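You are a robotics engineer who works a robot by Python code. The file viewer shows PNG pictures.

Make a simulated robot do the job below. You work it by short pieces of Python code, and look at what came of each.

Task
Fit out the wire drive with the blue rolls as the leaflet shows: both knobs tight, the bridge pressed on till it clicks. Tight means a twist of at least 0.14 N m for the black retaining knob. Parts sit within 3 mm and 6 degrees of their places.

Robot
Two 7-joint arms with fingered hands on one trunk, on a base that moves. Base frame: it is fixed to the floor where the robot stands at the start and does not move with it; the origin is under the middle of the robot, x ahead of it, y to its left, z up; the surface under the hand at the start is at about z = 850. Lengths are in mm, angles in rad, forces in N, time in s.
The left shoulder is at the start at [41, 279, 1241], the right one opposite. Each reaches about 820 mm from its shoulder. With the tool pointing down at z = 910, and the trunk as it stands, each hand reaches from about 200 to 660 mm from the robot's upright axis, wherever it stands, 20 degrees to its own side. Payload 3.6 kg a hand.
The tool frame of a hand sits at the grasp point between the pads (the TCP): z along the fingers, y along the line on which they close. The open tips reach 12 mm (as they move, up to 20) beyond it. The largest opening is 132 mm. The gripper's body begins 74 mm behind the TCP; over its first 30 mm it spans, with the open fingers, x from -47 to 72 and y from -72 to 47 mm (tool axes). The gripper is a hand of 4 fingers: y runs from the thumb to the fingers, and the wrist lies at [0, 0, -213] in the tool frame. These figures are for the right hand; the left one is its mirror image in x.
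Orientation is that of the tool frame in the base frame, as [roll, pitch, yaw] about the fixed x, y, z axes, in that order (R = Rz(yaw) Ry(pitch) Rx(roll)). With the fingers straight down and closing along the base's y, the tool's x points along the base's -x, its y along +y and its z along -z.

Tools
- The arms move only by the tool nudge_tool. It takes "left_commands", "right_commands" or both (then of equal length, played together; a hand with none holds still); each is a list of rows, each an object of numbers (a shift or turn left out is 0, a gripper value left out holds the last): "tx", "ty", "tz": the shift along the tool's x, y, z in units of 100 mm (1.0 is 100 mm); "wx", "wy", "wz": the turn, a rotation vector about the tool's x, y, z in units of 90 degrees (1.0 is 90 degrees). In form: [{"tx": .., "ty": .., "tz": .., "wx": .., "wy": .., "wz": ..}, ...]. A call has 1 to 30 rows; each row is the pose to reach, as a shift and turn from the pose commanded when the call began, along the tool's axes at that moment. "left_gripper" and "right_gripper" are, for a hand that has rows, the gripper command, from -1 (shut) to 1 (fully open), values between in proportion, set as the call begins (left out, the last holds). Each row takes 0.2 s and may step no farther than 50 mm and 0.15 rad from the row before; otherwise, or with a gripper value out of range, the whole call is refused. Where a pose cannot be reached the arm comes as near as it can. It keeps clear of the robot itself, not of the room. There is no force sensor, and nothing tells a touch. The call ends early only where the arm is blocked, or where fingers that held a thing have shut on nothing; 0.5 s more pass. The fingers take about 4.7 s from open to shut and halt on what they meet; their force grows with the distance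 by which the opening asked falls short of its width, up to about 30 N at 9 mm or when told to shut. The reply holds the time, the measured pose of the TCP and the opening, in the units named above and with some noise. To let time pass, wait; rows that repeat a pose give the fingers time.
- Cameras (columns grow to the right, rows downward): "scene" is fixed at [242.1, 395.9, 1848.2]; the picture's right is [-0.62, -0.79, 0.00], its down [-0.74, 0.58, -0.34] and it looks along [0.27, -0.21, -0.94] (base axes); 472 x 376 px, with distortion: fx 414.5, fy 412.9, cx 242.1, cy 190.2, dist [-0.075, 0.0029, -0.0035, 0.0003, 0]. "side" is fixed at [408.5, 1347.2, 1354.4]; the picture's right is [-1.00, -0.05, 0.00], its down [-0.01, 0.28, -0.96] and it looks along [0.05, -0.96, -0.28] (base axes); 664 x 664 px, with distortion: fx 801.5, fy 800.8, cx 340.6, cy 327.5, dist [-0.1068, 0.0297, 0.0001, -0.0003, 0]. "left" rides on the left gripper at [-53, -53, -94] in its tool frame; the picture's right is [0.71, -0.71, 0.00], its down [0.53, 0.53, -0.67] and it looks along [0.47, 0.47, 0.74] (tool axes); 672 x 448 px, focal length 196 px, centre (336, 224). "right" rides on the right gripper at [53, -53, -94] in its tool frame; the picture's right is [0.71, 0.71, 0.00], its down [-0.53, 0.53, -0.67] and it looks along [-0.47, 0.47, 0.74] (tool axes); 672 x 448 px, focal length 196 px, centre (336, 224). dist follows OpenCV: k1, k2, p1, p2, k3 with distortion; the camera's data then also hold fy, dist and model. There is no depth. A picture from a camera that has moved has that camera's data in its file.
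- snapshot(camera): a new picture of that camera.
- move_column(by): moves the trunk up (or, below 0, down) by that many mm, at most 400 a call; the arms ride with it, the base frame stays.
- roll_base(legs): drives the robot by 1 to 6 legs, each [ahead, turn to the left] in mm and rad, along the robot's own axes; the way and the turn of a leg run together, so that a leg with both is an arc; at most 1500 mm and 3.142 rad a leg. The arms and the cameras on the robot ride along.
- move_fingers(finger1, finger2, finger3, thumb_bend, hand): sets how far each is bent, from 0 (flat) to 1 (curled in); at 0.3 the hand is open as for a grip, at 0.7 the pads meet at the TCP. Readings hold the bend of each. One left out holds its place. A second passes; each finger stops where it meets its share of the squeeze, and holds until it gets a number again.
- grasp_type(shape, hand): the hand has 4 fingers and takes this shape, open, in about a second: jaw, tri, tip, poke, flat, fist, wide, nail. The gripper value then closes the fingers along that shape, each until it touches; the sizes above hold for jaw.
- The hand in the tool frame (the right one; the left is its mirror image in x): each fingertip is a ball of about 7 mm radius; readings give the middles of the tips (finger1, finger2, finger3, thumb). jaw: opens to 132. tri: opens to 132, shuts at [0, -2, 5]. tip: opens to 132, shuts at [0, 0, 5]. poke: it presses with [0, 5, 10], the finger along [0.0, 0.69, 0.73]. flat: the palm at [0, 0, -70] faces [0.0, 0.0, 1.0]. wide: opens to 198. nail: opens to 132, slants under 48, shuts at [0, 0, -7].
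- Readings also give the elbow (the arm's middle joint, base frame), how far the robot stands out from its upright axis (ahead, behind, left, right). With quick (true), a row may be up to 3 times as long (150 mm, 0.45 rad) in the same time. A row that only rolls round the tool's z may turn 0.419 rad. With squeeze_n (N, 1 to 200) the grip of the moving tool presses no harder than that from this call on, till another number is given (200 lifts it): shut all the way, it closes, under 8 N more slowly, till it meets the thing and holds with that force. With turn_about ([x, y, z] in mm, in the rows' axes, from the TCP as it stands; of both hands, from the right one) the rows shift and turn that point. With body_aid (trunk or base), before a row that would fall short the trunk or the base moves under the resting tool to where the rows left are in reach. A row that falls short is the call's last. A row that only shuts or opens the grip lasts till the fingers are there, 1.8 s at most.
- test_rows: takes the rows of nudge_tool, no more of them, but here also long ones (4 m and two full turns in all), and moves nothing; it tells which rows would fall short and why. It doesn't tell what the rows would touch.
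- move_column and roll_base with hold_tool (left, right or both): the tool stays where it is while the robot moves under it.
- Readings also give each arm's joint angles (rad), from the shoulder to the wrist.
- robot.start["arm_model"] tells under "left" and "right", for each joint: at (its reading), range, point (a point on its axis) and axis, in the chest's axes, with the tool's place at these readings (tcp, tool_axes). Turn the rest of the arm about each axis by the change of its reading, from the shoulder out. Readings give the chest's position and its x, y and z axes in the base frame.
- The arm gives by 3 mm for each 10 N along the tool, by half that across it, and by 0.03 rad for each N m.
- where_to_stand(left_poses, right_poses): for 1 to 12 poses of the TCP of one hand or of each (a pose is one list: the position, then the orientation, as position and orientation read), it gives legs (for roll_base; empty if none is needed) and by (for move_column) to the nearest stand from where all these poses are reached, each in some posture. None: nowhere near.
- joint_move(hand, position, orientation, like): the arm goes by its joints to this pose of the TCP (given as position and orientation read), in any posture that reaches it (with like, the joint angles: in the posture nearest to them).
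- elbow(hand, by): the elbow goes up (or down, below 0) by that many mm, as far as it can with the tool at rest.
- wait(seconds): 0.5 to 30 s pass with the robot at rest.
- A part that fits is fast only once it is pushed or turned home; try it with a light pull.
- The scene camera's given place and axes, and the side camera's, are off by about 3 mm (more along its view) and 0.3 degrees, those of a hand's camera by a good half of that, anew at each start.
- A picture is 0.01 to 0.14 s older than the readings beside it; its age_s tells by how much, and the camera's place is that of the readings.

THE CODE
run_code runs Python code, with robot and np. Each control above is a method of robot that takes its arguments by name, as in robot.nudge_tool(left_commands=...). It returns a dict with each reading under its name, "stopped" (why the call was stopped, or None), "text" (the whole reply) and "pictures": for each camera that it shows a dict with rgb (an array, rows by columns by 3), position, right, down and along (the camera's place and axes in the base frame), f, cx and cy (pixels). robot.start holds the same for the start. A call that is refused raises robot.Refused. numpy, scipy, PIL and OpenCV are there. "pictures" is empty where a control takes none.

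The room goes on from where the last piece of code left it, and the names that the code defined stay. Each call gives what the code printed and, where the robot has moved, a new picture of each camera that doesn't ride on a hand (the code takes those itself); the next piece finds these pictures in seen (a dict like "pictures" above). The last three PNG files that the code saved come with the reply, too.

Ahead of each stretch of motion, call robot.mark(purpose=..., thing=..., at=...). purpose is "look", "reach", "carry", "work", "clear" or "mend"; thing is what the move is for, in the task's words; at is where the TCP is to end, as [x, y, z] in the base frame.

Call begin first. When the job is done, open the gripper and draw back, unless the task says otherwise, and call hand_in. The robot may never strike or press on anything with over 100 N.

Request:
begin()

```text
The code runs in /workdir/runs/start0.
time_s: 0.0
left_position: [467.9, 380.4, 1163.0]
left_orientation: [3.141, -0.001, -3.141]
left_width: 131.7
left_shape: jaw
left_bend: [0.3, 0.3, 0.3, 0.3]
left_fingertips: [[-73.7, -0.7, 4.0], [0.2, 73.8, 5.2], [73.2, 0.0, 4.8], [-0.9, -73.4, 4.2]]
left_joint angles: [1.253, 1.244, -0.759, 1.611, -1.492, 1.943, -0.913]
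left_elbow: [238.5, 520.0, 1267.0]
right_position: [415.1, -57.0, 1117.3]
right_orientation: [3.142, -0.002, 3.14]
right_width: 131.7
right_shape: jaw
right_bend: [0.3, 0.3, 0.3, 0.3]
right_fingertips: [[71.4, -0.5, 4.8], [0.0, 72.1, 4.9], [-72.3, 0.6, 5.1], [-0.3, -73.4, 5.0]]
right_joint angles: [1.497, 0.543, -0.979, 1.696, 1.6, -1.85, -0.122]
right_elbow: [350.3, -327.3, 1247.8]
trunk travel left (down, up): [-504.0, 172.0]
robot x, y, heading: [-3.1, 0.4, 0.0]
stands out: [548.0, 250.0, 592.0, 390.0]
chest position: [3.8, 0.4, 1227.0]
chest axes: [[0.9999, 0.0, -0.0104], [0.0, 1.0, 0.0], [0.0104, 0.0, 0.9999]]
at 0 s; pictures: scene, side
```

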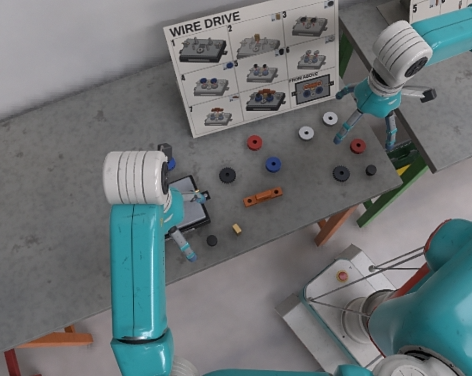

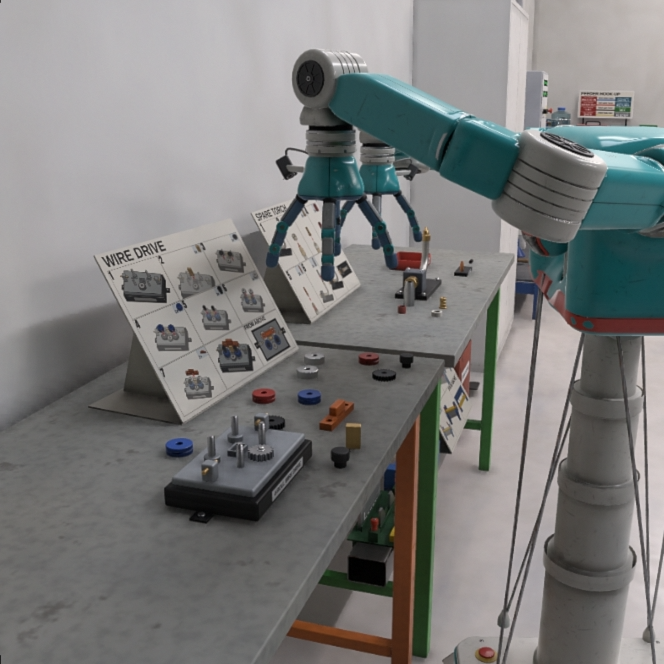

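```python
from PIL import Image
import cv2, json
print(robot.start.keys())
print(robot.start['arm_model'])
P={}
for c in ['left','right','scene','side']:
    r=robot.snapshot(camera=c)
    P[c]=r['pictures'][c]
    print(c,{k:v for k,v in P[c].items() if k!='rgb'})
    Image.fromarray(P[c]['rgb']).save(f'/workdir/runs/start0/s0_{c}.png')
def up(im,box,s,name):
    x0,y0,x1,y1=box
    o=cv2.resize(np.ascontiguousarray(im[y0:y1,x0:x1]),None,fx=s,fy=s,interpolation=cv2.INTER_CUBIC)
    Image.fromarray(o).save(name)
up(P['left']['rgb'],(0,0,672,448),2,'l.png')
up(P['right']['rgb'],(0,0,672,448),2,'r.png')
up(P['side']['rgb'],(80,200,320,440),5,'s.png')
```

```text
dict_keys(['stopped', 'text', 'time_s', 'left_position', 'left_orientation', 'left_width', 'left_shape', 'left_bend', 'left_fingertips', 'left_joint angles', 'left_elbow', 'right_position', 'right_orientation', 'right_width', 'right_shape', 'right_bend', 'right_fingertips', 'right_joint angles', 'right_elbow', 'trunk travel left (down, up)', 'robot x, y, heading', 'stands out', 'chest position', 'chest axes', 'pictures', 'arm_model'])
{'left': {'at': [1.25367, 1.2439, -0.75887, 1.61024, -1.49138, 1.94273, -0.91211], 'range': [[-1.15192, 2.96706], [-0.40143, 2.56563], [-2.56563, 2.56563], [0.03491, 2.51327], [-2.86234, 2.86234], [-2.00713, 2.00713], [-3.00197, 3.00197]], 'point': [[18.8, 214.5, 1.5], [37.9, 278.5, 14.7], [90.1, 356.0, 20.8], [233.8, 521.1, 46.0], [318.4, 492.0, 82.5], [462.0, 380.3, 155.2], [462.5, 380.3, 100.2]], 'axis': [[0.0003, -0.9553, -0.2956], [0.311, -0.2808, 0.908], [-0.5573, -0.8278, -0.0651], [0.3446, -0.1592, -0.9251], [-0.7329, 0.5702, -0.3712], [0.6121, 0.7908, 0.0062], [-0.0104, 0.0001, 0.9999]], 'slides': [False, False, False, False, False, False, False], 'tcp': [464.2, 380.3, -57.7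], 'tool_axes': [[-0.9999, 0.0, -0.0104], [0.0, 1.0, -0.0001], [0.0104, -0.0001, -0.9999]]}, 'right': {'at': [1.49714, 0.5421, -0.97983, 1.69663, 1.60012, -1.84935, -0.12217], 'range': [[-1.15192, 2.96706], [-0.40143, 2.56563], [-2.56563, 2.56563], [0.03491, 2.51327], [-2.86234, 2.86234], [-2.00713, 2.00713], [-3.00197, 3.00197]], 'point': [[18.8, -214.6, 1.5], [38.9, -277.2, 19.3], [129.5, -300.6, 19.6], [347.9, -328.1, 28.5], [387.5, -244.0, 55.1], [410.1, -57.1, 109.2], [410.7, -57.1, 54.2]], 'axis': [[-0.0003, -0.9554, 0.2955], [-0.0727, -0.2947, -0.9528], [0.9682, -0.2501, 0.0035], [-0.073, -0.2691, 0.9603], [0.1158, 0.9541, 0.2762], [0.9923, -0.1234, 0.0103], [0.0104, 0.0, -0.9999]], 'slides': [False, False, False, False, False, False, False], 'tcp': [412.4, -57.1, -103.7], 'tool_axes': [[-0.9999, 0.0017, -0.0104], [0.0017, 1.0, 0.0], [0.0104, 0.0, -0.9999]]}}
left {'position': array([ 521.1,  327.9, 1255.1]), 'right': array([-0.707 , -0.7072,  0.0014]), 'down': array([-0.5253,  0.5264,  0.6686]), 'along': array([-0.4736,  0.4719, -0.7436]), 'f': 195.7, 'cx': 336.0, 'cy': 224.0, 'age_s': 0.023}
right {'position': array([ 361.2, -110.5, 1212.1]), 'right': array([-0.7066,  0.7076,  0.001 ]), 'down': array([0.5271, 0.5254, 0.6679]), 'along': array([ 0.4721,  0.4724, -0.7442]), 'f': 195.7, 'cx': 336.0, 'cy': 224.0, 'age_s': 0.05}
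scene {'position': array([ 242.1,  395.9, 1848.2]), 'right': array([-0.6166, -0.7873,  0.    ]), 'down': array([-0.7413,  0.5805, -0.3368]), 'along': array([ 0.2651, -0.2076, -0.9416]), 'f': 414.5, 'cx': 242.1, 'cy': 190.2, 'fy': 412.9, 'dist': array([-0.075 ,  0.0029, -0.0035,  0.0003,  0.    ]), 'model': 'radial', 'age_s': 0.032}
side {'position': array([ 408.5, 1347.2, 1354.4]), 'right': array([-0.9988, -0.0491,  0.    ]), 'down': array([-0.0138,  0.2796, -0.96  ]), 'along': array([ 0.0472, -0.9589, -0.2799]), 'f': 801.5, 'cx': 340.6, 'cy': 327.5, 'fy': 800.8, 'dist': array([-1.068e-01,  2.970e-02,  1.000e-04, -3.000e-04,  0.000e+00]), 'model': 'radial', 'age_s': 0.043}
at 0 s; pictures: l.png, r.png, s.png
```

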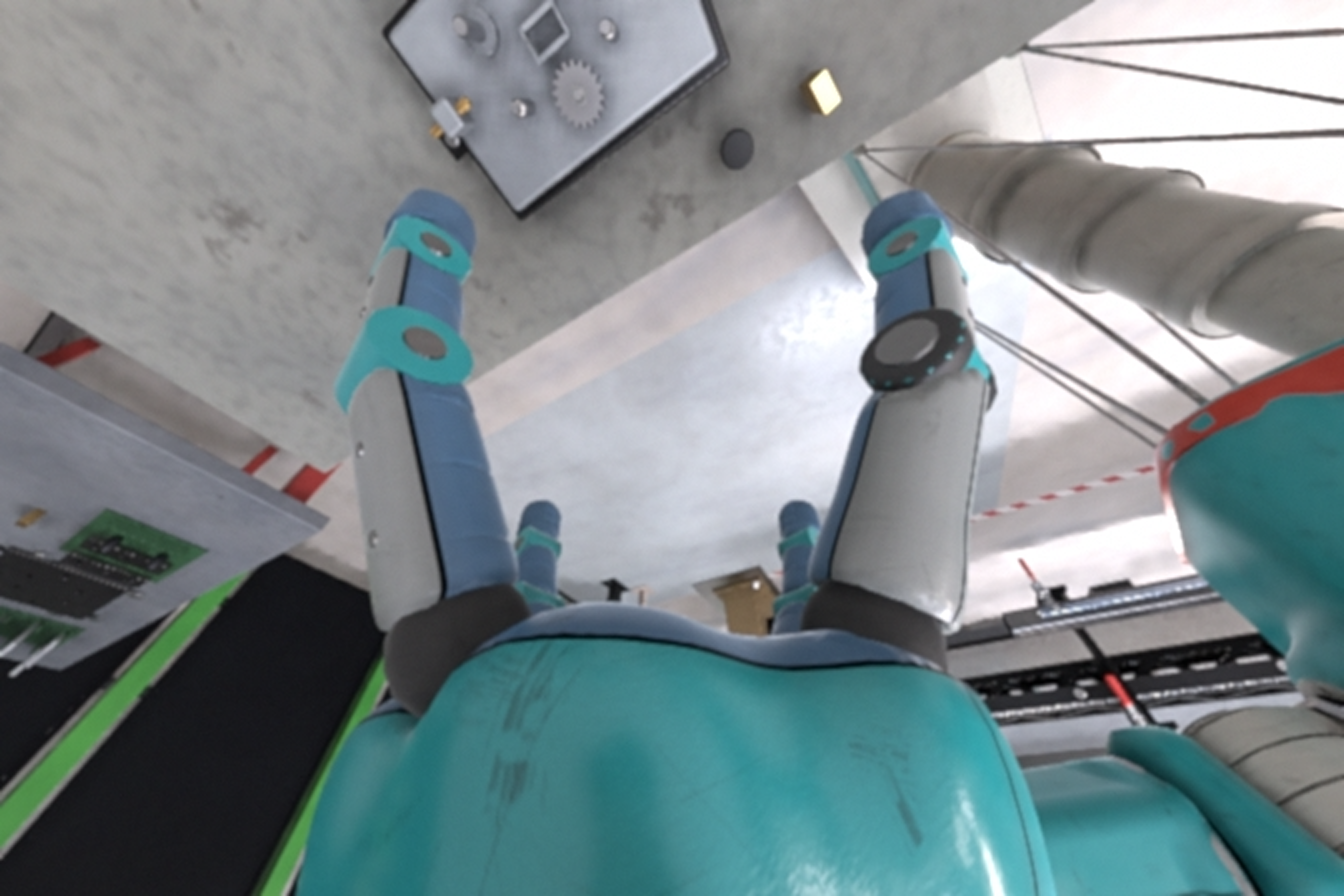

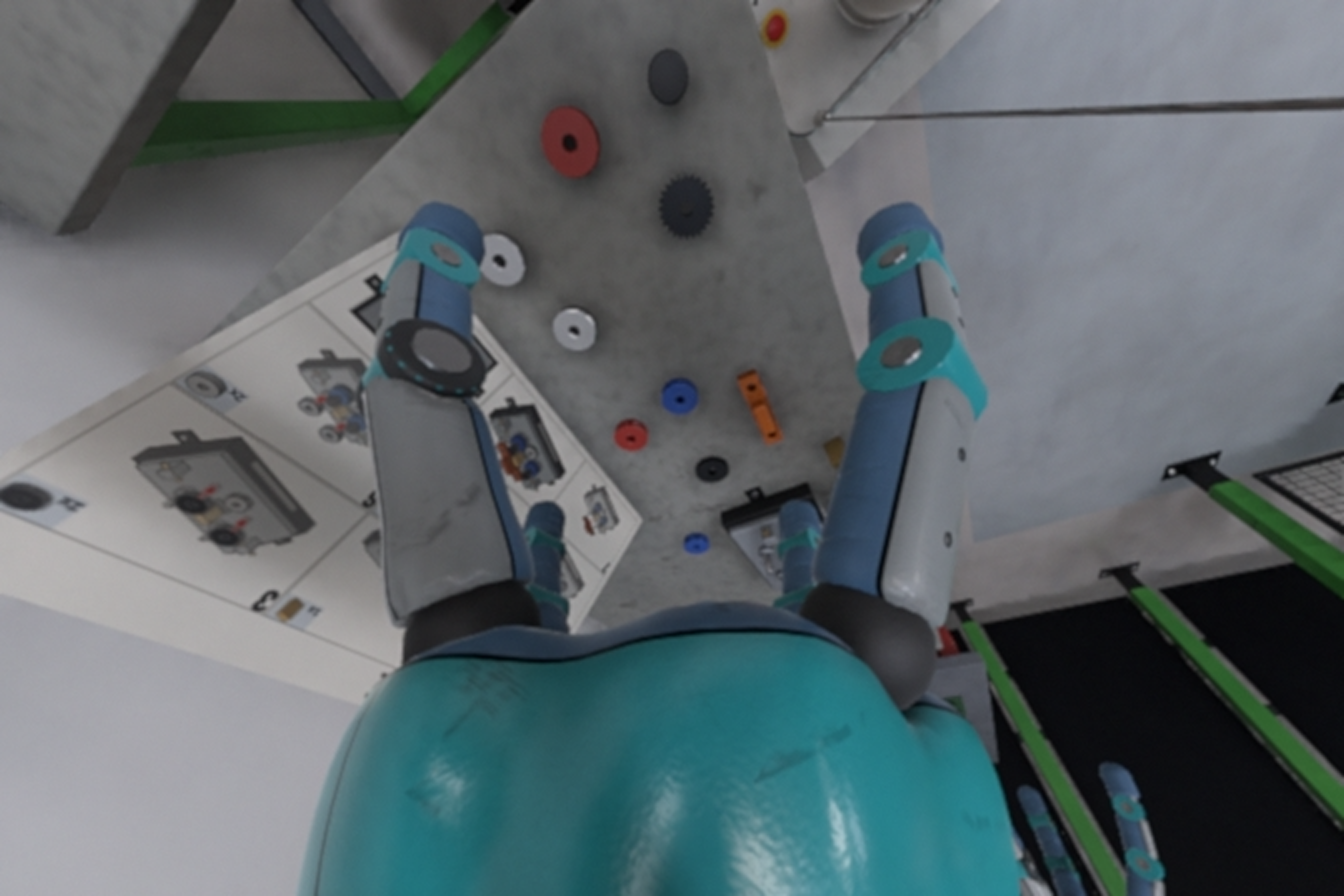

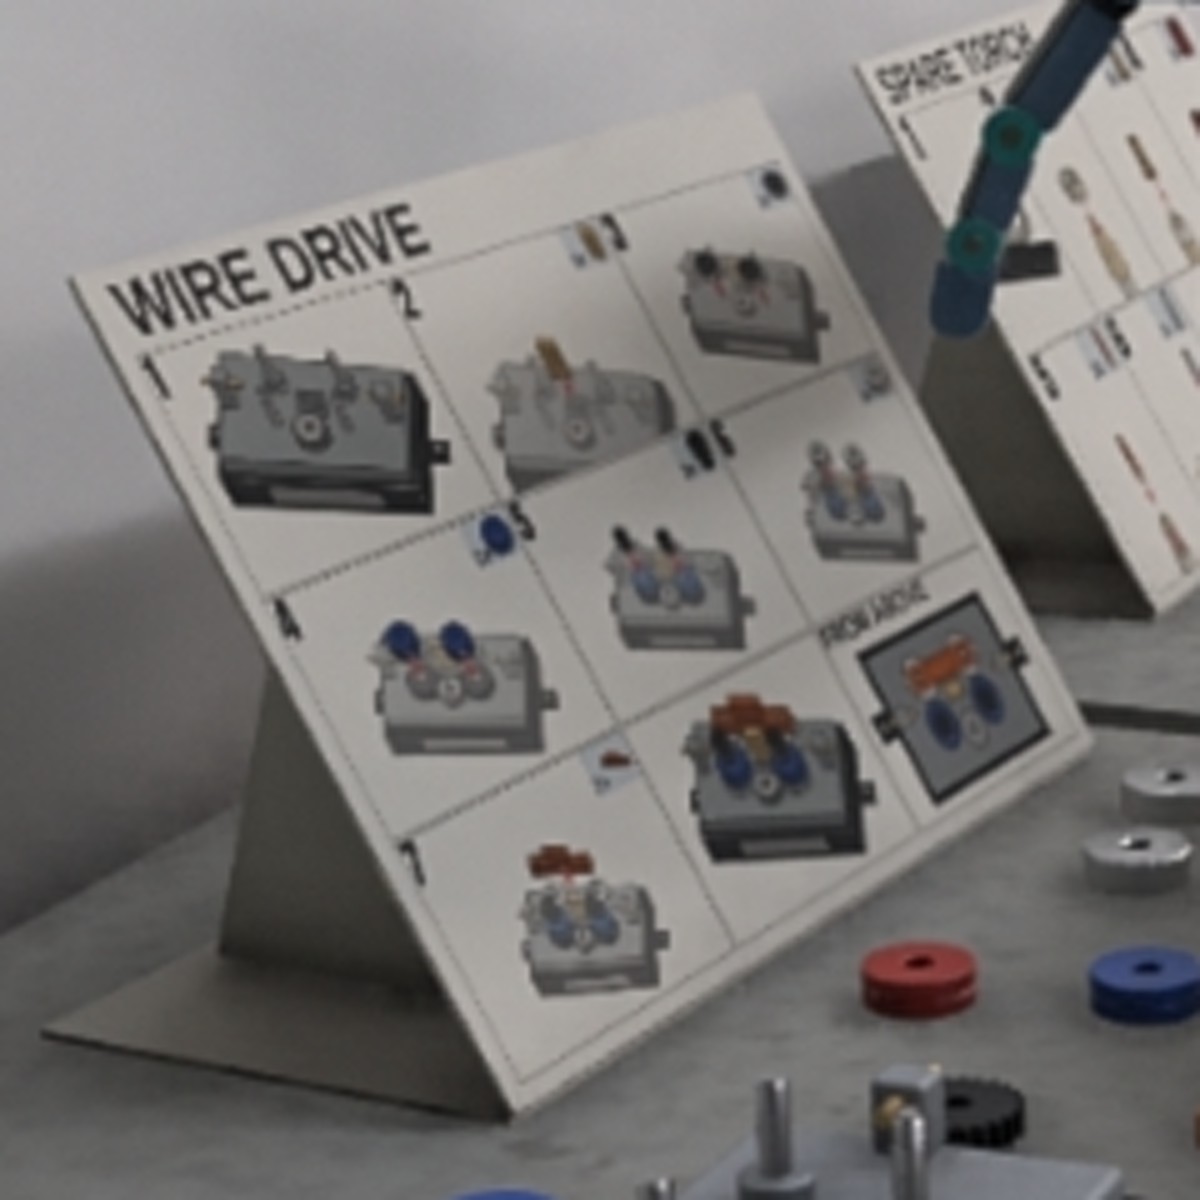

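```python
def snap(c,n=6):
    ims=[];ps=[]
    for i in range(n):
        p=robot.snapshot(camera=c)['pictures'][c]
        ims.append(p['rgb'].astype(np.float32)); ps.append(p)
    p=dict(ps[-1]); p['rgb']=np.clip(np.mean(ims,0)+.5,0,255).astype(np.uint8)
    for k in ['position','right','down','along']:
        p[k]=np.mean([q[k] for q in ps],0)
    return p
for c in ['left','right','scene','side']:
    P[c]=snap(c,8)
P0=dict(P)
def up(im,box,s,name=None):
    x0,y0,x1,y1=box
    o=cv2.resize(np.ascontiguousarray(im[y0:y1,x0:x1]),None,fx=s,fy=s,interpolation=cv2.INTER_LANCZOS4)
    if name: Image.fromarray(o).save(name)
    return o
up(P['scene']['rgb'],(155,0,350,140),7,'a.png')
up(P['side']['rgb'],(150,340,430,530),5,'b.png')
up(P['left']['rgb'],(180,0,440,120),5,'c.png');
```

```text
at 0 s; pictures: a.png, b.png, c.png
```

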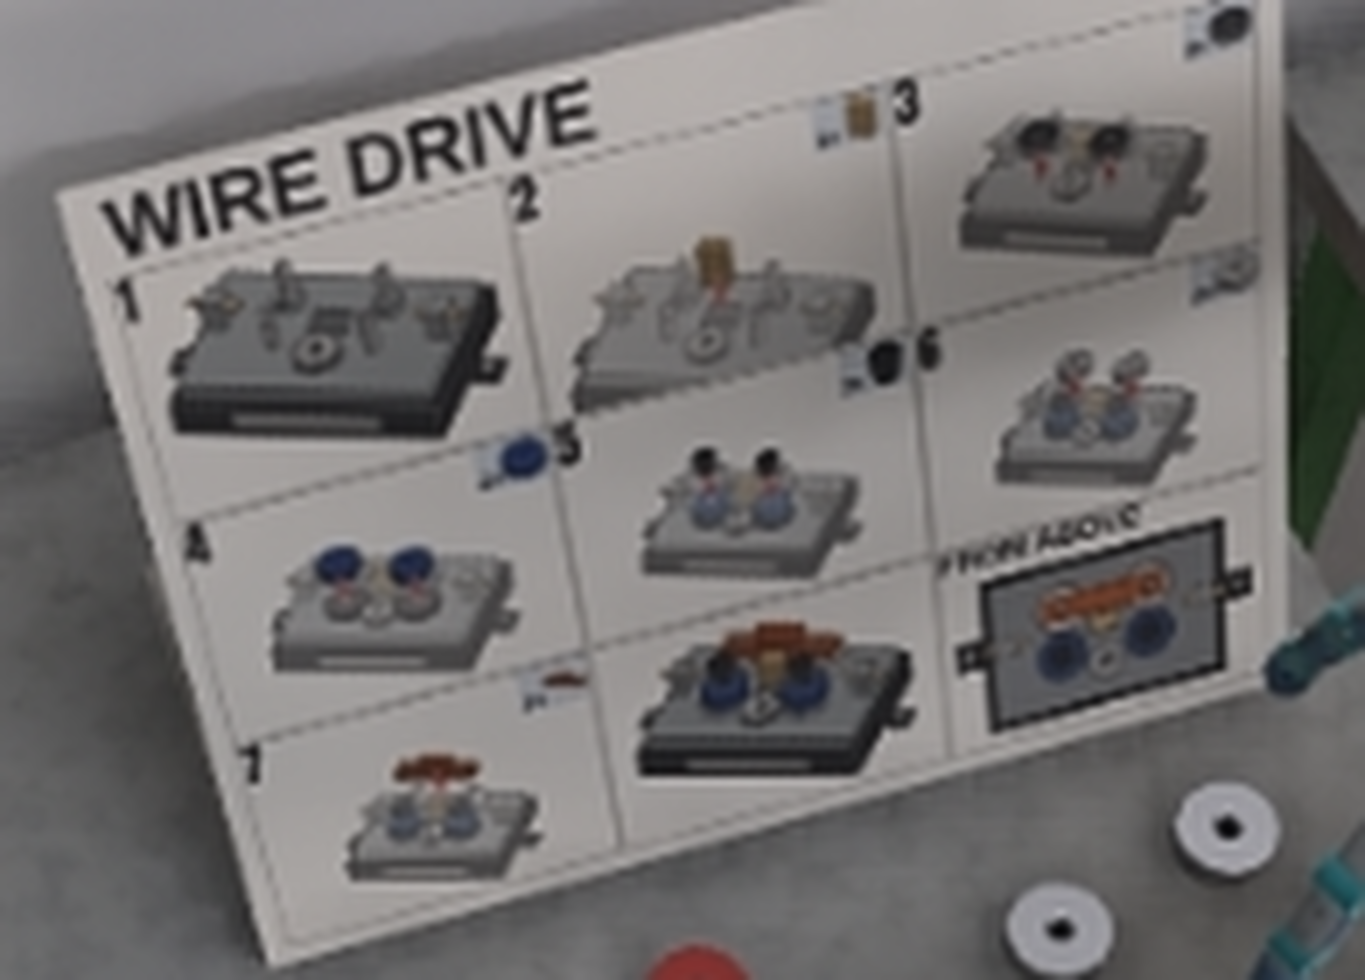

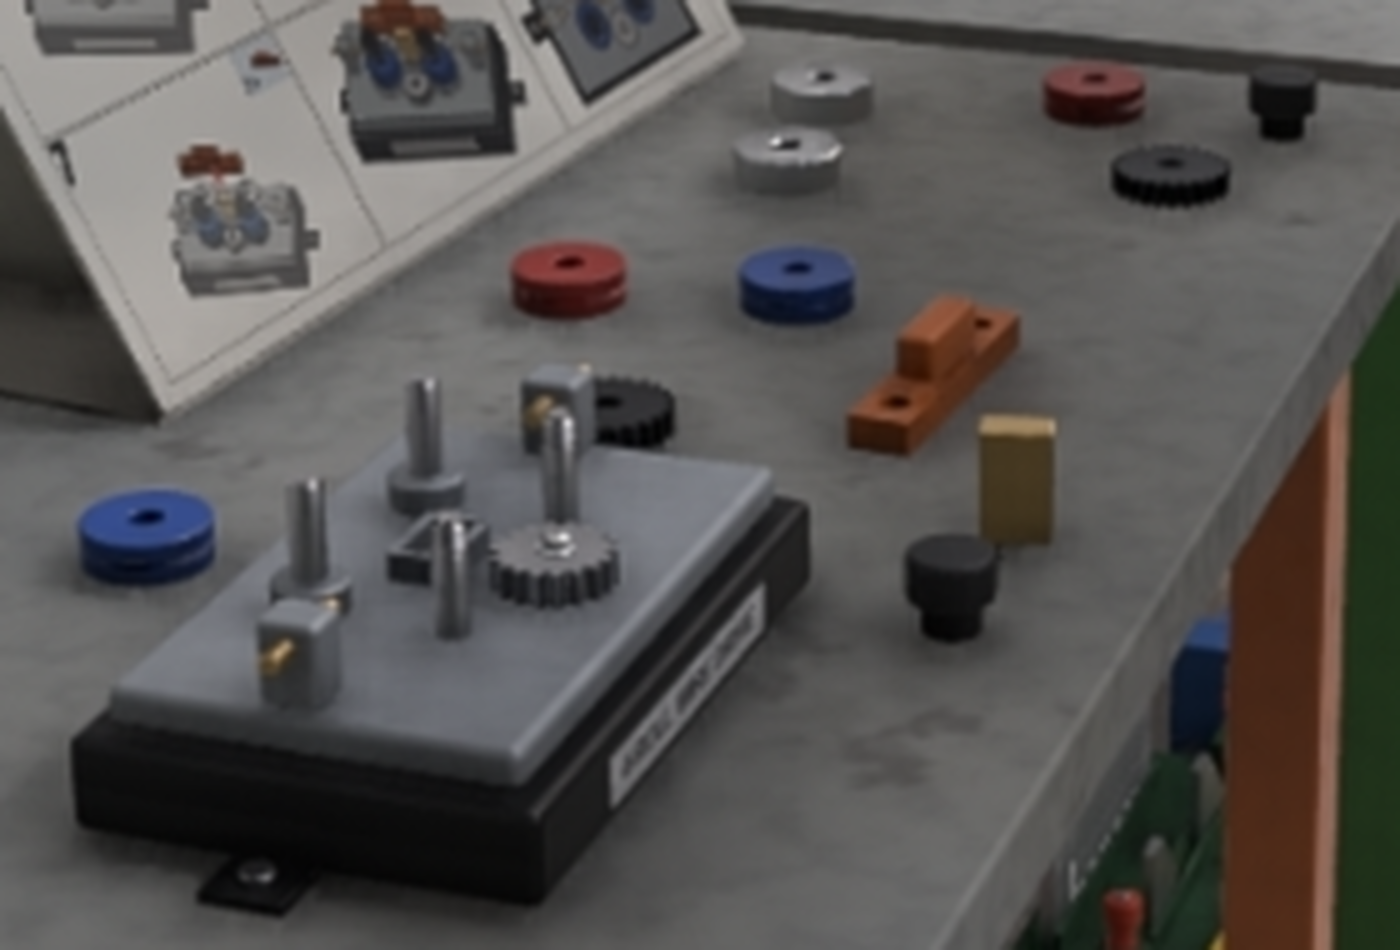

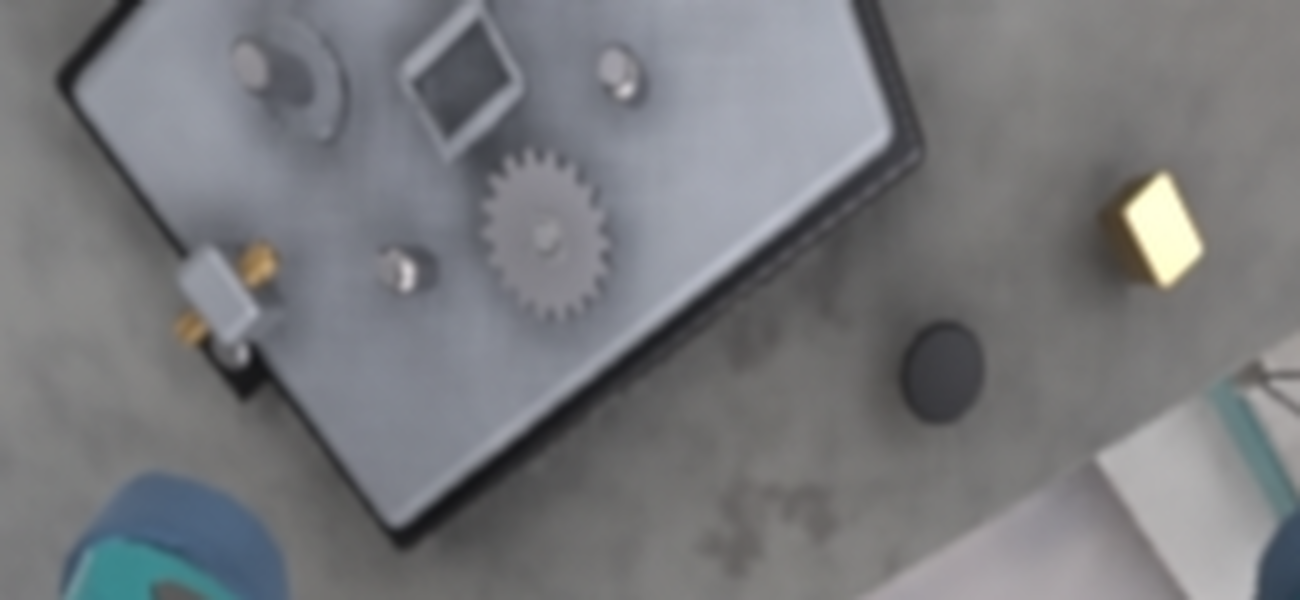

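```python
from scipy.spatial.transform import Rotation as Rot
from scipy.optimize import least_squares
def camR(p):
    R=np.array([p['right'],p['down'],p['along']],float)
    u,s,vt=np.linalg.svd(R); return u@vt
def K(p): return np.array([[p['f'],0,p['cx']],[0,p.get('fy',p['f']),p['cy']],[0,0,1.]])
def proj(p,X):
    X=np.asarray(X,float); sh=X.shape[:-1]
    c=(X.reshape(-1,3)-p['position'])@camR(p).T
    x=c[:,0]/c[:,2]; y=c[:,1]/c[:,2]
    if 'dist' in p:
        k1,k2,p1,p2,k3=p['dist']; r2=x*x+y*y; f=1+k1*r2+k2*r2*r2+k3*r2**3
        x,y=x*f+2*p1*x*y+p2*(r2+2*x*x), y*f+p1*(r2+2*y*y)+2*p2*x*y
    return np.stack([x*p['f']+p['cx'],y*p.get('fy',p['f'])+p['cy']],-1).reshape(*sh,2)
def ray(p,uv):
    uv=np.array(uv,float).reshape(1,1,2)
    n=cv2.undistortPoints(uv,K(p),np.array(p.get('dist',np.zeros(5)),float))[0,0]
    d=camR(p).T@np.array([n[0],n[1],1]); return d/np.linalg.norm(d)
def onz(p,uv,z):
    d=ray(p,uv); return p['position']+d*(z-p['position'][2])/d[2]
def tri(obs):
    A=np.zeros((3,3));b=np.zeros(3)
    for p,uv in obs:
        d=ray(p,uv); M=np.eye(3)-np.outer(d,d); A+=M; b+=M@p['position']
    X=np.linalg.solve(A,b)
    return X,[np.round(proj(p,X)-uv,1) for p,uv in obs]
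def top(p,z,xr,yr,s=4,grid=20,name=None):
    # picture: up = +x, left = +y
    xs=np.arange(xr[1],xr[0],-1/s); ys=np.arange(yr[1],yr[0],-1/s)
    Y,X=np.meshgrid(ys,xs)
    uv=proj(p,np.stack([X,Y,np.full_like(X,z)],-1)).astype(np.float32)
    o=cv2.remap(p['rgb'],uv[...,0],uv[...,1],cv2.INTER_CUBIC)
    if grid:
        g=o.copy()
        for x in np.arange(np.ceil(xr[0]/grid)*grid,xr[1],grid):
            r=int(round((xr[1]-x)*s)); cv2.line(g,(0,r),(o.shape[1],r),(0,255,0),1)
        for y in np.arange(np.ceil(yr[0]/grid)*grid,yr[1],grid):
            c=int(round((yr[1]-y)*s)); cv2.line(g,(c,0),(c,o.shape[0]),(0,255,0),1)
        o=cv2.addWeighted(o,.75,g,.25,0)
        for x in np.arange(np.ceil(xr[0]/grid)*grid,xr[1],grid):
            cv2.putText(o,'%g'%x,(0,int((xr[1]-x)*s)),0,.45,(255,255,0),1)
        for y in np.arange(np.ceil(yr[0]/grid)*grid,yr[1],grid):
            cv2.putText(o,'%g'%y,(int((yr[1]-y)*s),12),0,.45,(255,255,0),1)
    if name: Image.fromarray(o).save(name)
    return o
np.set_printoptions(precision=2,suppress=True,linewidth=150)
top(P['scene'],862,(300,700),(-150,500),2,50,'a.png')
top(P['right'],862,(300,700),(-150,500),2,50,'b.png')
top(P['side'],862,(300,700),(-150,500),2,50,'c.png');
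```

```text
at 0 s; pictures: a.png, b.png, c.png
```

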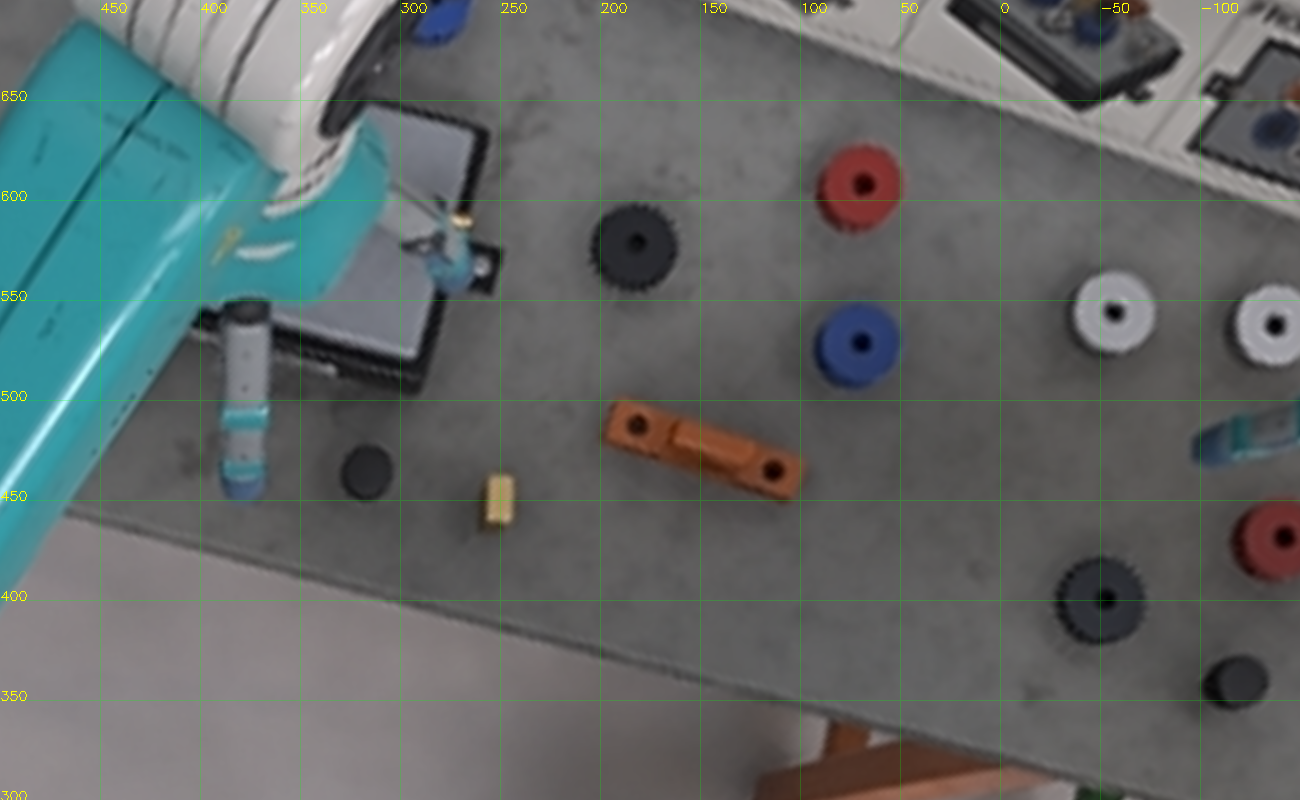

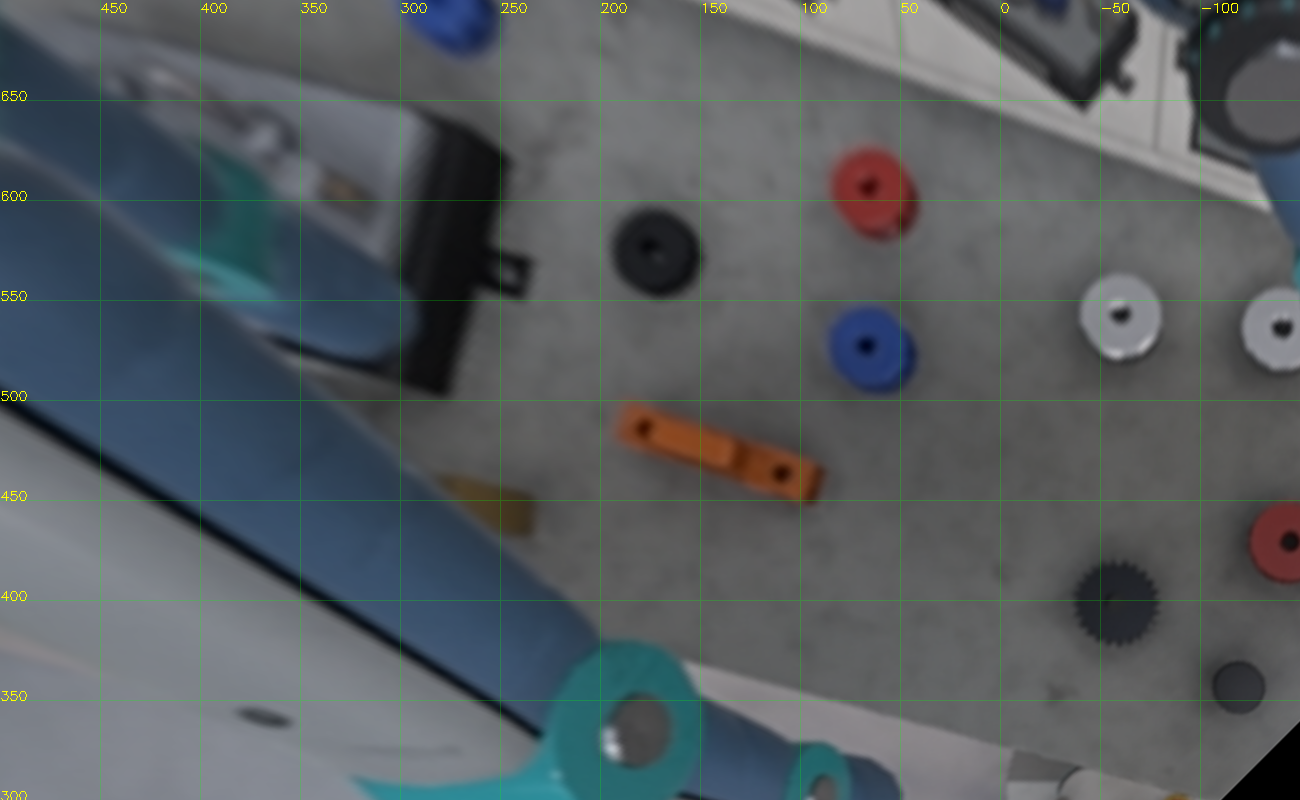

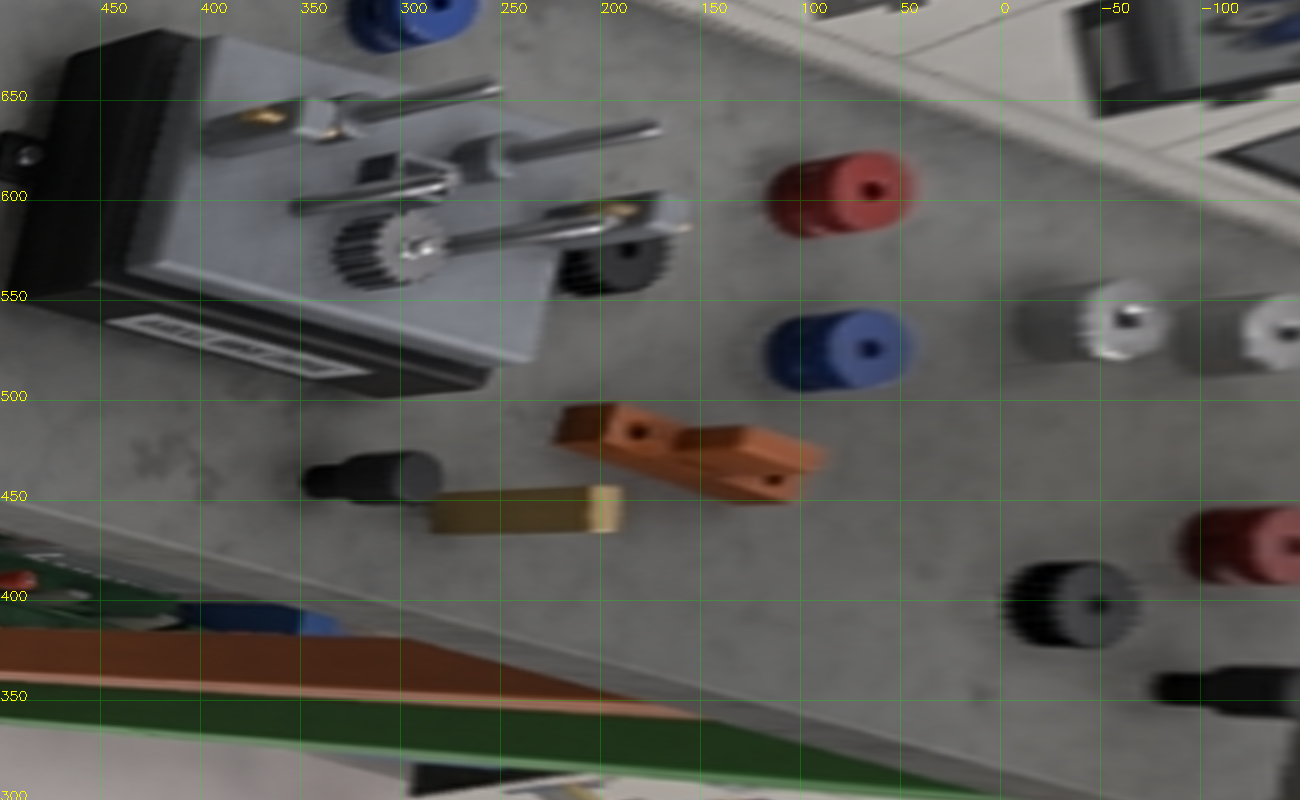

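```python
def gam(im,g=0.7): return (255*(im/255.)**g).astype(np.uint8)
up(gam(P['scene']['rgb']),(160,100,390,260),6,'a.png')
up(gam(P['side']['rgb']),(155,405,325,530),8,'b.png')
up(gam(P['right']['rgb']),(220,10,440,290),5,'c.png');
```

```text
at 0 s; pictures: a.png, b.png, c.png
```

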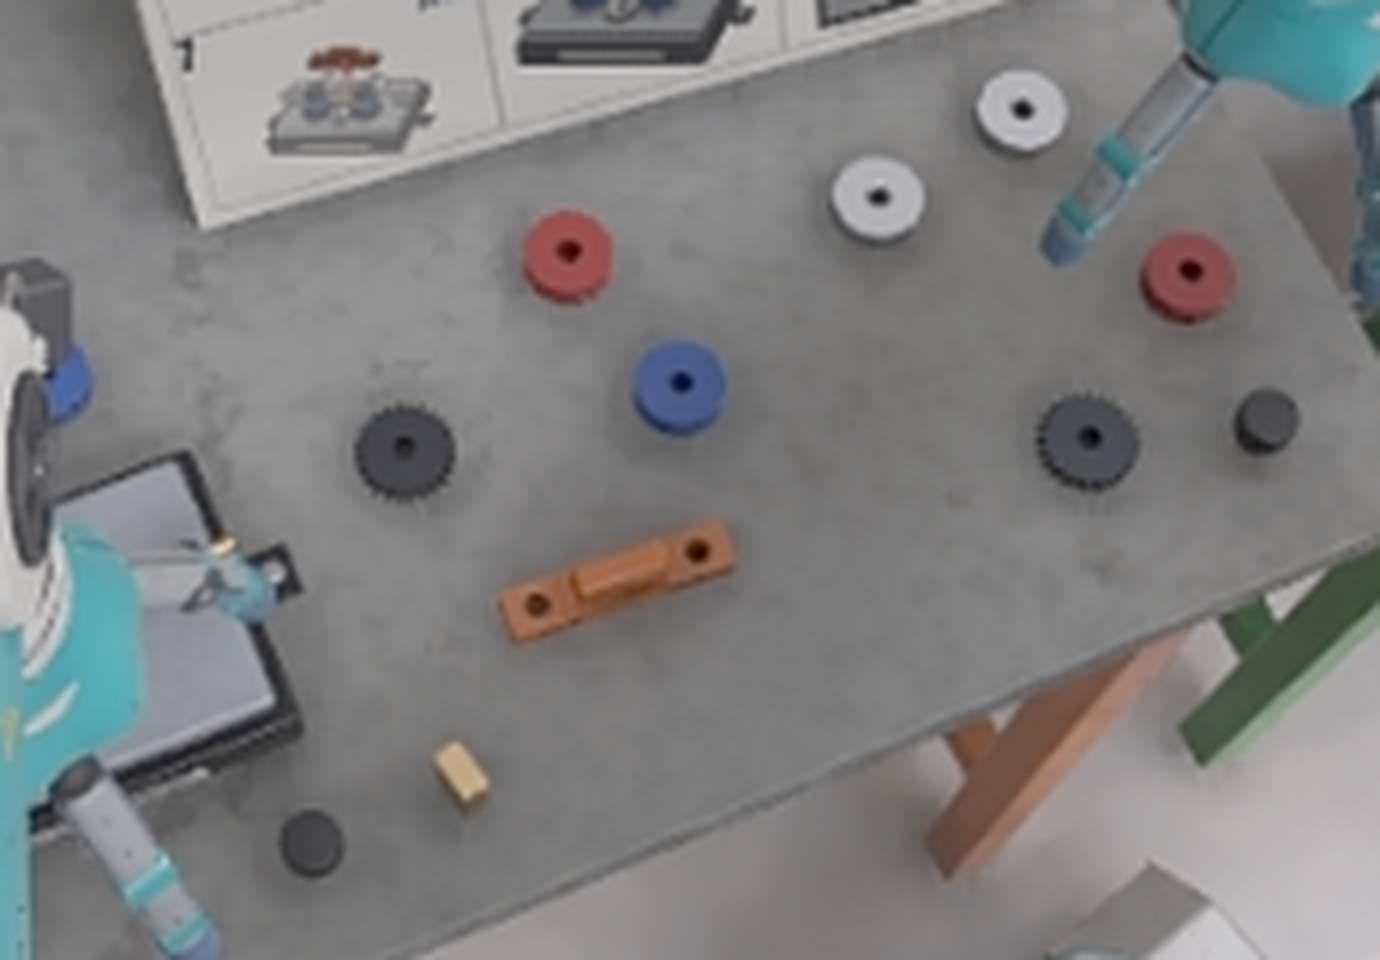

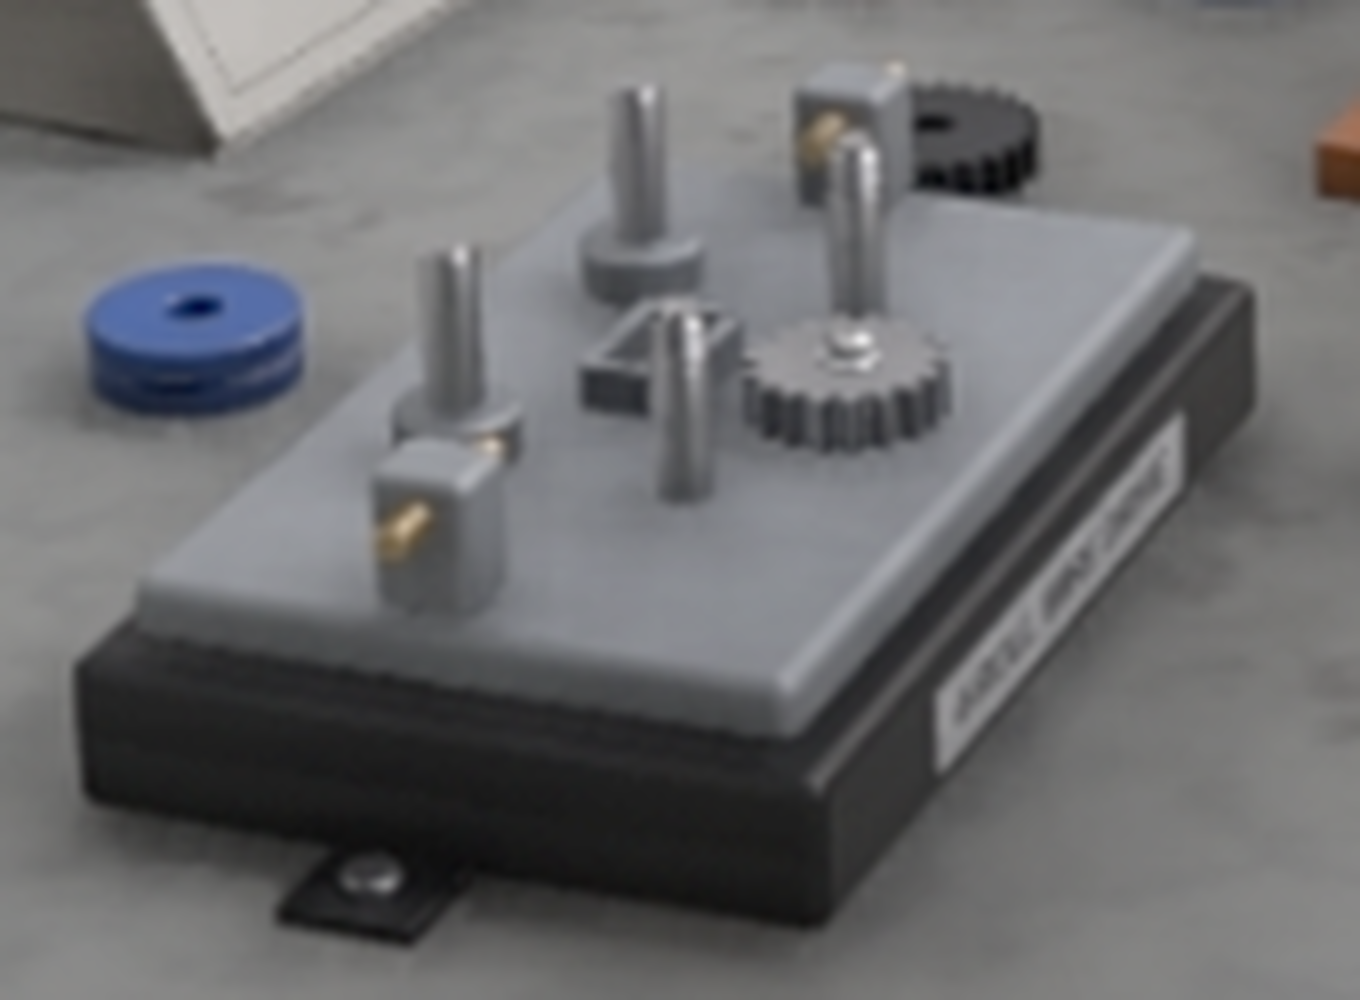

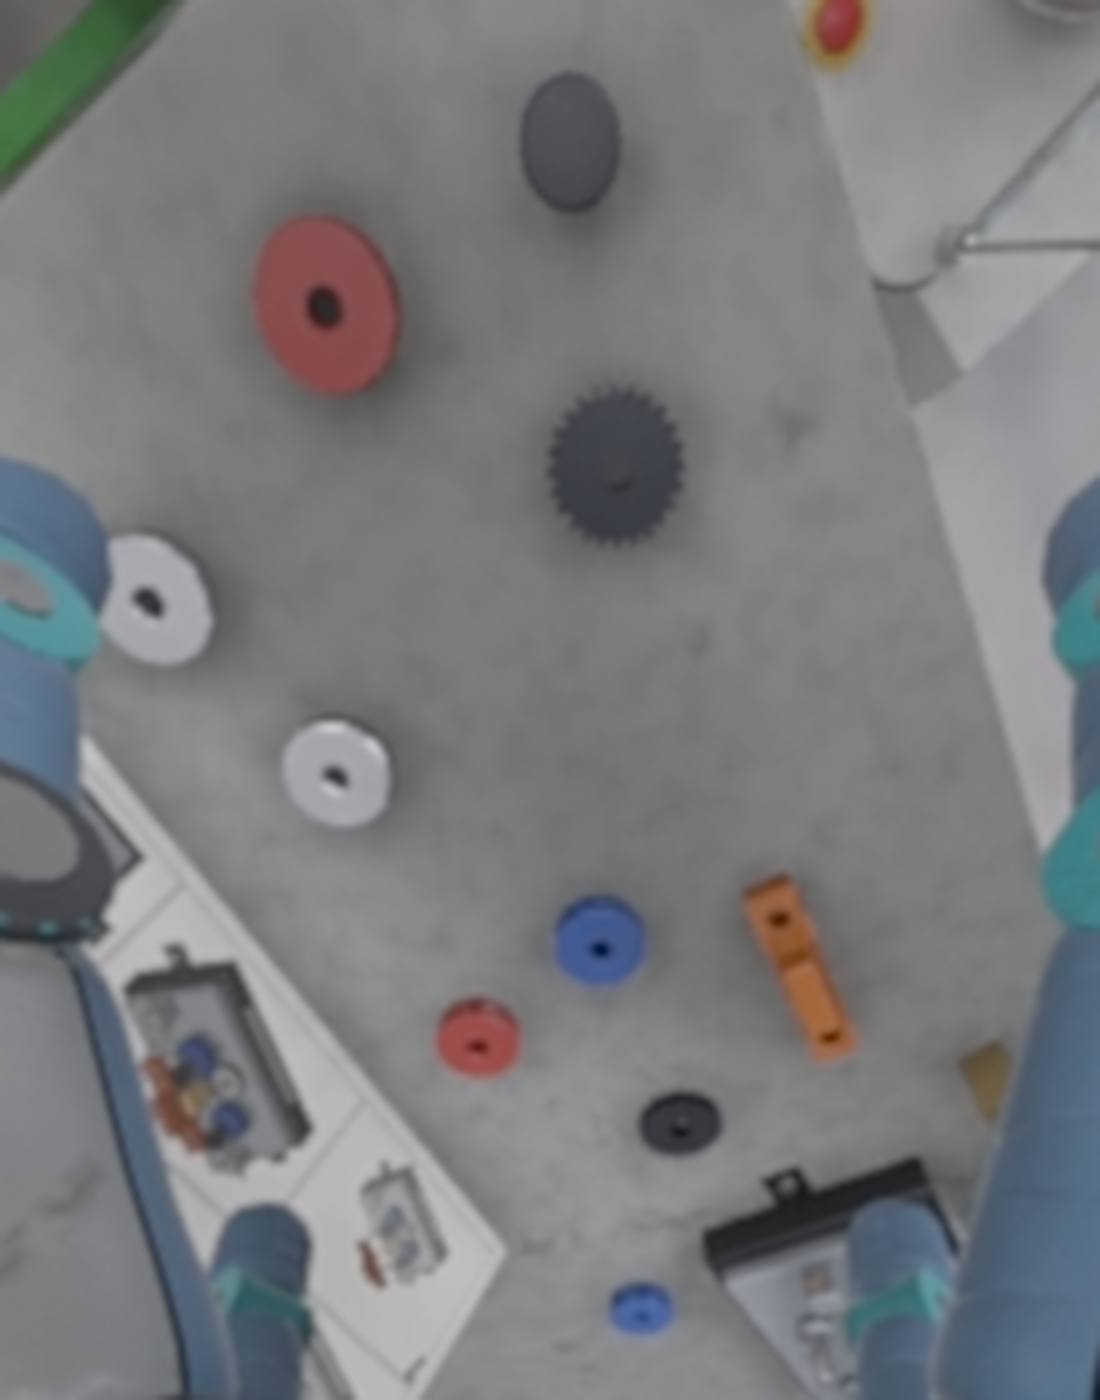

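```python
def cv(box,s,uv): return np.array(box[:2])+(np.array(uv)+.5)/s-.5
for c in ['left','right']: P0[c]['cx']=335.5;P0[c]['cy']=223.5
O=[]
def add(c,box,s,d):
    for k,v in d.items(): O.append((c,k,cv(box,s,v)))
add('scene',(160,100),6,dict(red1=(569,250),blue1=(681,382),gear1=(404,446),steel1=(879,197),steel2=(1022,109),red2=(1191,270),gear2=(1091,437),knob2=(1269,417),hL=(538,605),hR=(697,551),guide=(462,772),knob1=(311,841),pNR=(275,700),leaf=(203,229)))
add('side',(150,340),5,dict(red1=(570,262),blue1=(797,267),gear1=(607,402),steel1=(789,144),steel2=(823,77),red2=(1095,78),gear2=(1171,163),knob2=(1283,76),hL=(897,402),hR=(980,324),guide=(1018,425),knob1=(951,552),blue2=(147,516)))
add('side',(155,405),8,dict(FL=(682,315),FR=(857,140),BL=(450,252),pin=(848,340),pNL=(787,683),pNR=(1192,235),pFL=(140,583),leaf=(220,150)))
add('right',(220,10),5,dict(knob2=(570,143),red2=(324,307),gear2=(617,468),steel2=(149,602),steel1=(335,777),blue1=(600,948),red1=(477,1046),gear1=(681,1129),blue2=(641,1316),hR=(778,918),hL=(828,1036),leaf=(507,1250)))
add('left',(180,0),5,dict(knob1=(946,373),guide=(1163,230),FL=(397,270),FR=(617,68),BL=(250,63),pin=(546,236),pNL=(397,528),pNR=(890,138),pFL=(73,92)))
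names=sorted({k for _,k,_ in O}); cams=['scene','side','left','right']
X0=np.array([tri([(P0[c],uv) for c,k,uv in O if k==n])[0] for n in names])
def adj(p,d):
    q=dict(p); R=Rot.from_rotvec(d[3:6]).as_matrix()
    q['position']=p['position']+d[:3]
    for k in ['right','down','along']: q[k]=R@p[k]
    return q
def res(v):
    C={c:adj(P0[c],v[6*i:6*i+6]) for i,c in enumerate(cams)}
    X=v[24:].reshape(-1,3); r=[]
    for c,k,uv in O: r+=list((proj(C[c],X[names.index(k)])-uv)/(0.7 if k[0]=='p' or k=='leaf' else 0.3))
    for i,c in enumerate(cams):
        s=1 if i<2 else .6
        r+=list(v[6*i:6*i+3]/(2.5*s))+list(v[6*i+3:6*i+6]/(0.004*s))
    return np.array(r)
sol=least_squares(res,np.r_[np.zeros(24),X0.ravel()],x_scale=np.r_[[1,1,1,.002,.002,.002]*4,np.ones(X0.size)])
D0=sol.x[:24].reshape(4,6); print(D0*[1,1,1,57,57,57],sol.cost)
C0={c:adj(P0[c],D0[i]) for i,c in enumerate(cams)}
F=dict(zip(names,sol.x[24:].reshape(-1,3)))
for n in names: print(n,F[n],[ (c,np.round(proj(C0[c],F[n])-uv,1)) for c,k,uv in O if k==n])
```

```text
[[ 0.61 -0.67  0.45 -0.11  0.07 -0.12]
 [-1.52 -0.36  0.22 -0.01 -0.14  0.1 ]
 [-0.12  0.58  0.24  0.01  0.05 -0.09]
 [ 0.45 -0.21 -0.48 -0.04 -0.03 -0.03]] 14.924769449981602
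BL [627.49 392.55 925.98] [('side', array([-0.4, -0.1])), ('left', array([0.3, 0.1]))]
FL [586.64 402.39 919.94] [('side', array([0.4, 0.1])), ('left', array([-0.3, -0.1]))]
FR [568.22 333.93 922.18] [('side', array([0.1, 0. ])), ('left', array([-0.1, -0. ]))]
blue1 [527.3   66.61 863.54] [('scene', array([0., 0.])), ('side', array([0.1, 0.1])), ('right', array([-0.2,  0.2]))]
blue2 [700.86 281.17 863.68] [('side', array([0., 0.])), ('right', array([-0.1,  0.1]))]
gear1 [578.18 178.   859.51] [('scene', array([0.1, 0.2])), ('side', array([ 0., -0.])), ('right', array([-0.2,  0.1]))]
gear2 [399.07 -57.26 859.71] [('scene', array([0. , 0.1])), ('side', array([0.3, 0. ])), ('right', array([-0.2,  0.1]))]
guide [445.31 250.78 885.16] [('scene', array([-0.3, -0.3])), ('side', array([-0. ,  0.1])), ('left', array([0.2, 0.1]))]
hL [486.42 178.04 861.55] [('scene', array([-0. ,  0.1])), ('side', array([-0.2, -0.1])), ('right', array([ 0.2, -0.3]))]
hR [463.47 110.02 861.25] [('scene', array([0.2, 0.1])), ('side', array([-0.3, -0.1])), ('right', array([ 0.2, -0.2]))]
knob1 [461.8  313.59 873.03] [('scene', array([ 0.1, -0.2])), ('side', array([0.1, 0. ])), ('left', array([-0.1,  0. ]))]
knob2 [ 356.76 -118.64  873.86] [('scene', array([ 0.2, -0.3])), ('side', array([-0. ,  0.1])), ('right', array([0.1, 0. ]))]
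leaf [719.85 184.89 853.73] [('scene', array([-0.6,  0.1])), ('side', array([ 0.2, -0.1])), ('right', array([-0.4, -0.3]))]
pFL [670.36 437.57 887.17] [('side', array([-0.2, -0.1])), ('left', array([0.2, 0.1]))]
pNL [560.35 466.56 887.78] [('side', array([0.6, 0.1])), ('left', array([-0.6, -0.3]))]
pNR [514.1  293.16 887.63] [('scene', array([-0.5,  0.2])), ('side', array([0.6, 0. ])), ('left', array([-0.1, -0.4]))]
pin [565.1  371.84 902.08] [('side', array([-0.1, -0. ])), ('left', array([0., 0.]))]
red1 [606.11  65.28 863.66] [('scene', array([0. , 0.2])), ('side', array([-0. , -0.1])), ('right', array([-0.1, -0. ]))]
red2 [ 429.41 -144.51  863.91] [('scene', array([-0. ,  0.2])), ('side', array([-0.1, -0.1])), ('right', array([-0., -0.]))]
steel1 [542.09 -59.94 864.19] [('scene', array([ 0. , -0.1])), ('side', array([-0.2, -0.1])), ('right', array([ 0.2, -0.1]))]
steel2 [ 535.59 -140.42  863.93] [('scene', array([0., 0.])), ('side', array([0.1, 0.1])), ('right', array([-0. ,  0.1]))]
at 0 s; pictures: none, as the robot has not moved
```

```python
top(C0['left'],897,(520,680),(310,480),7,10,'a.png')
a=top(C0['left'],885,(415,490),(220,340),8,10)
b=top(C0['right'],860,(365,440),(-120,0),8,10)
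Image.fromarray(gam(np.vstack([a,b]))).save('b.png')
# leaflet rectified
def rect(p,pts,W=1500,H=1150):
    Hm=cv2.getPerspectiveTransform(np.float32([[0,0],[W,0],[W,H],[0,H]]),np.float32(pts))
    return cv2.warpPerspective(p['rgb'],Hm,(W,H),flags=cv2.INTER_LANCZOS4|cv2.WARP_INVERSE_MAP)
Image.fromarray(gam(rect(P0['side'],[cv((80,200),5,u) for u in [(72,275),(752,90),(1095,745),(515,1120)]]),.8)).save('c.png')
```

```text
at 0 s; pictures: a.png, b.png, c.png
```

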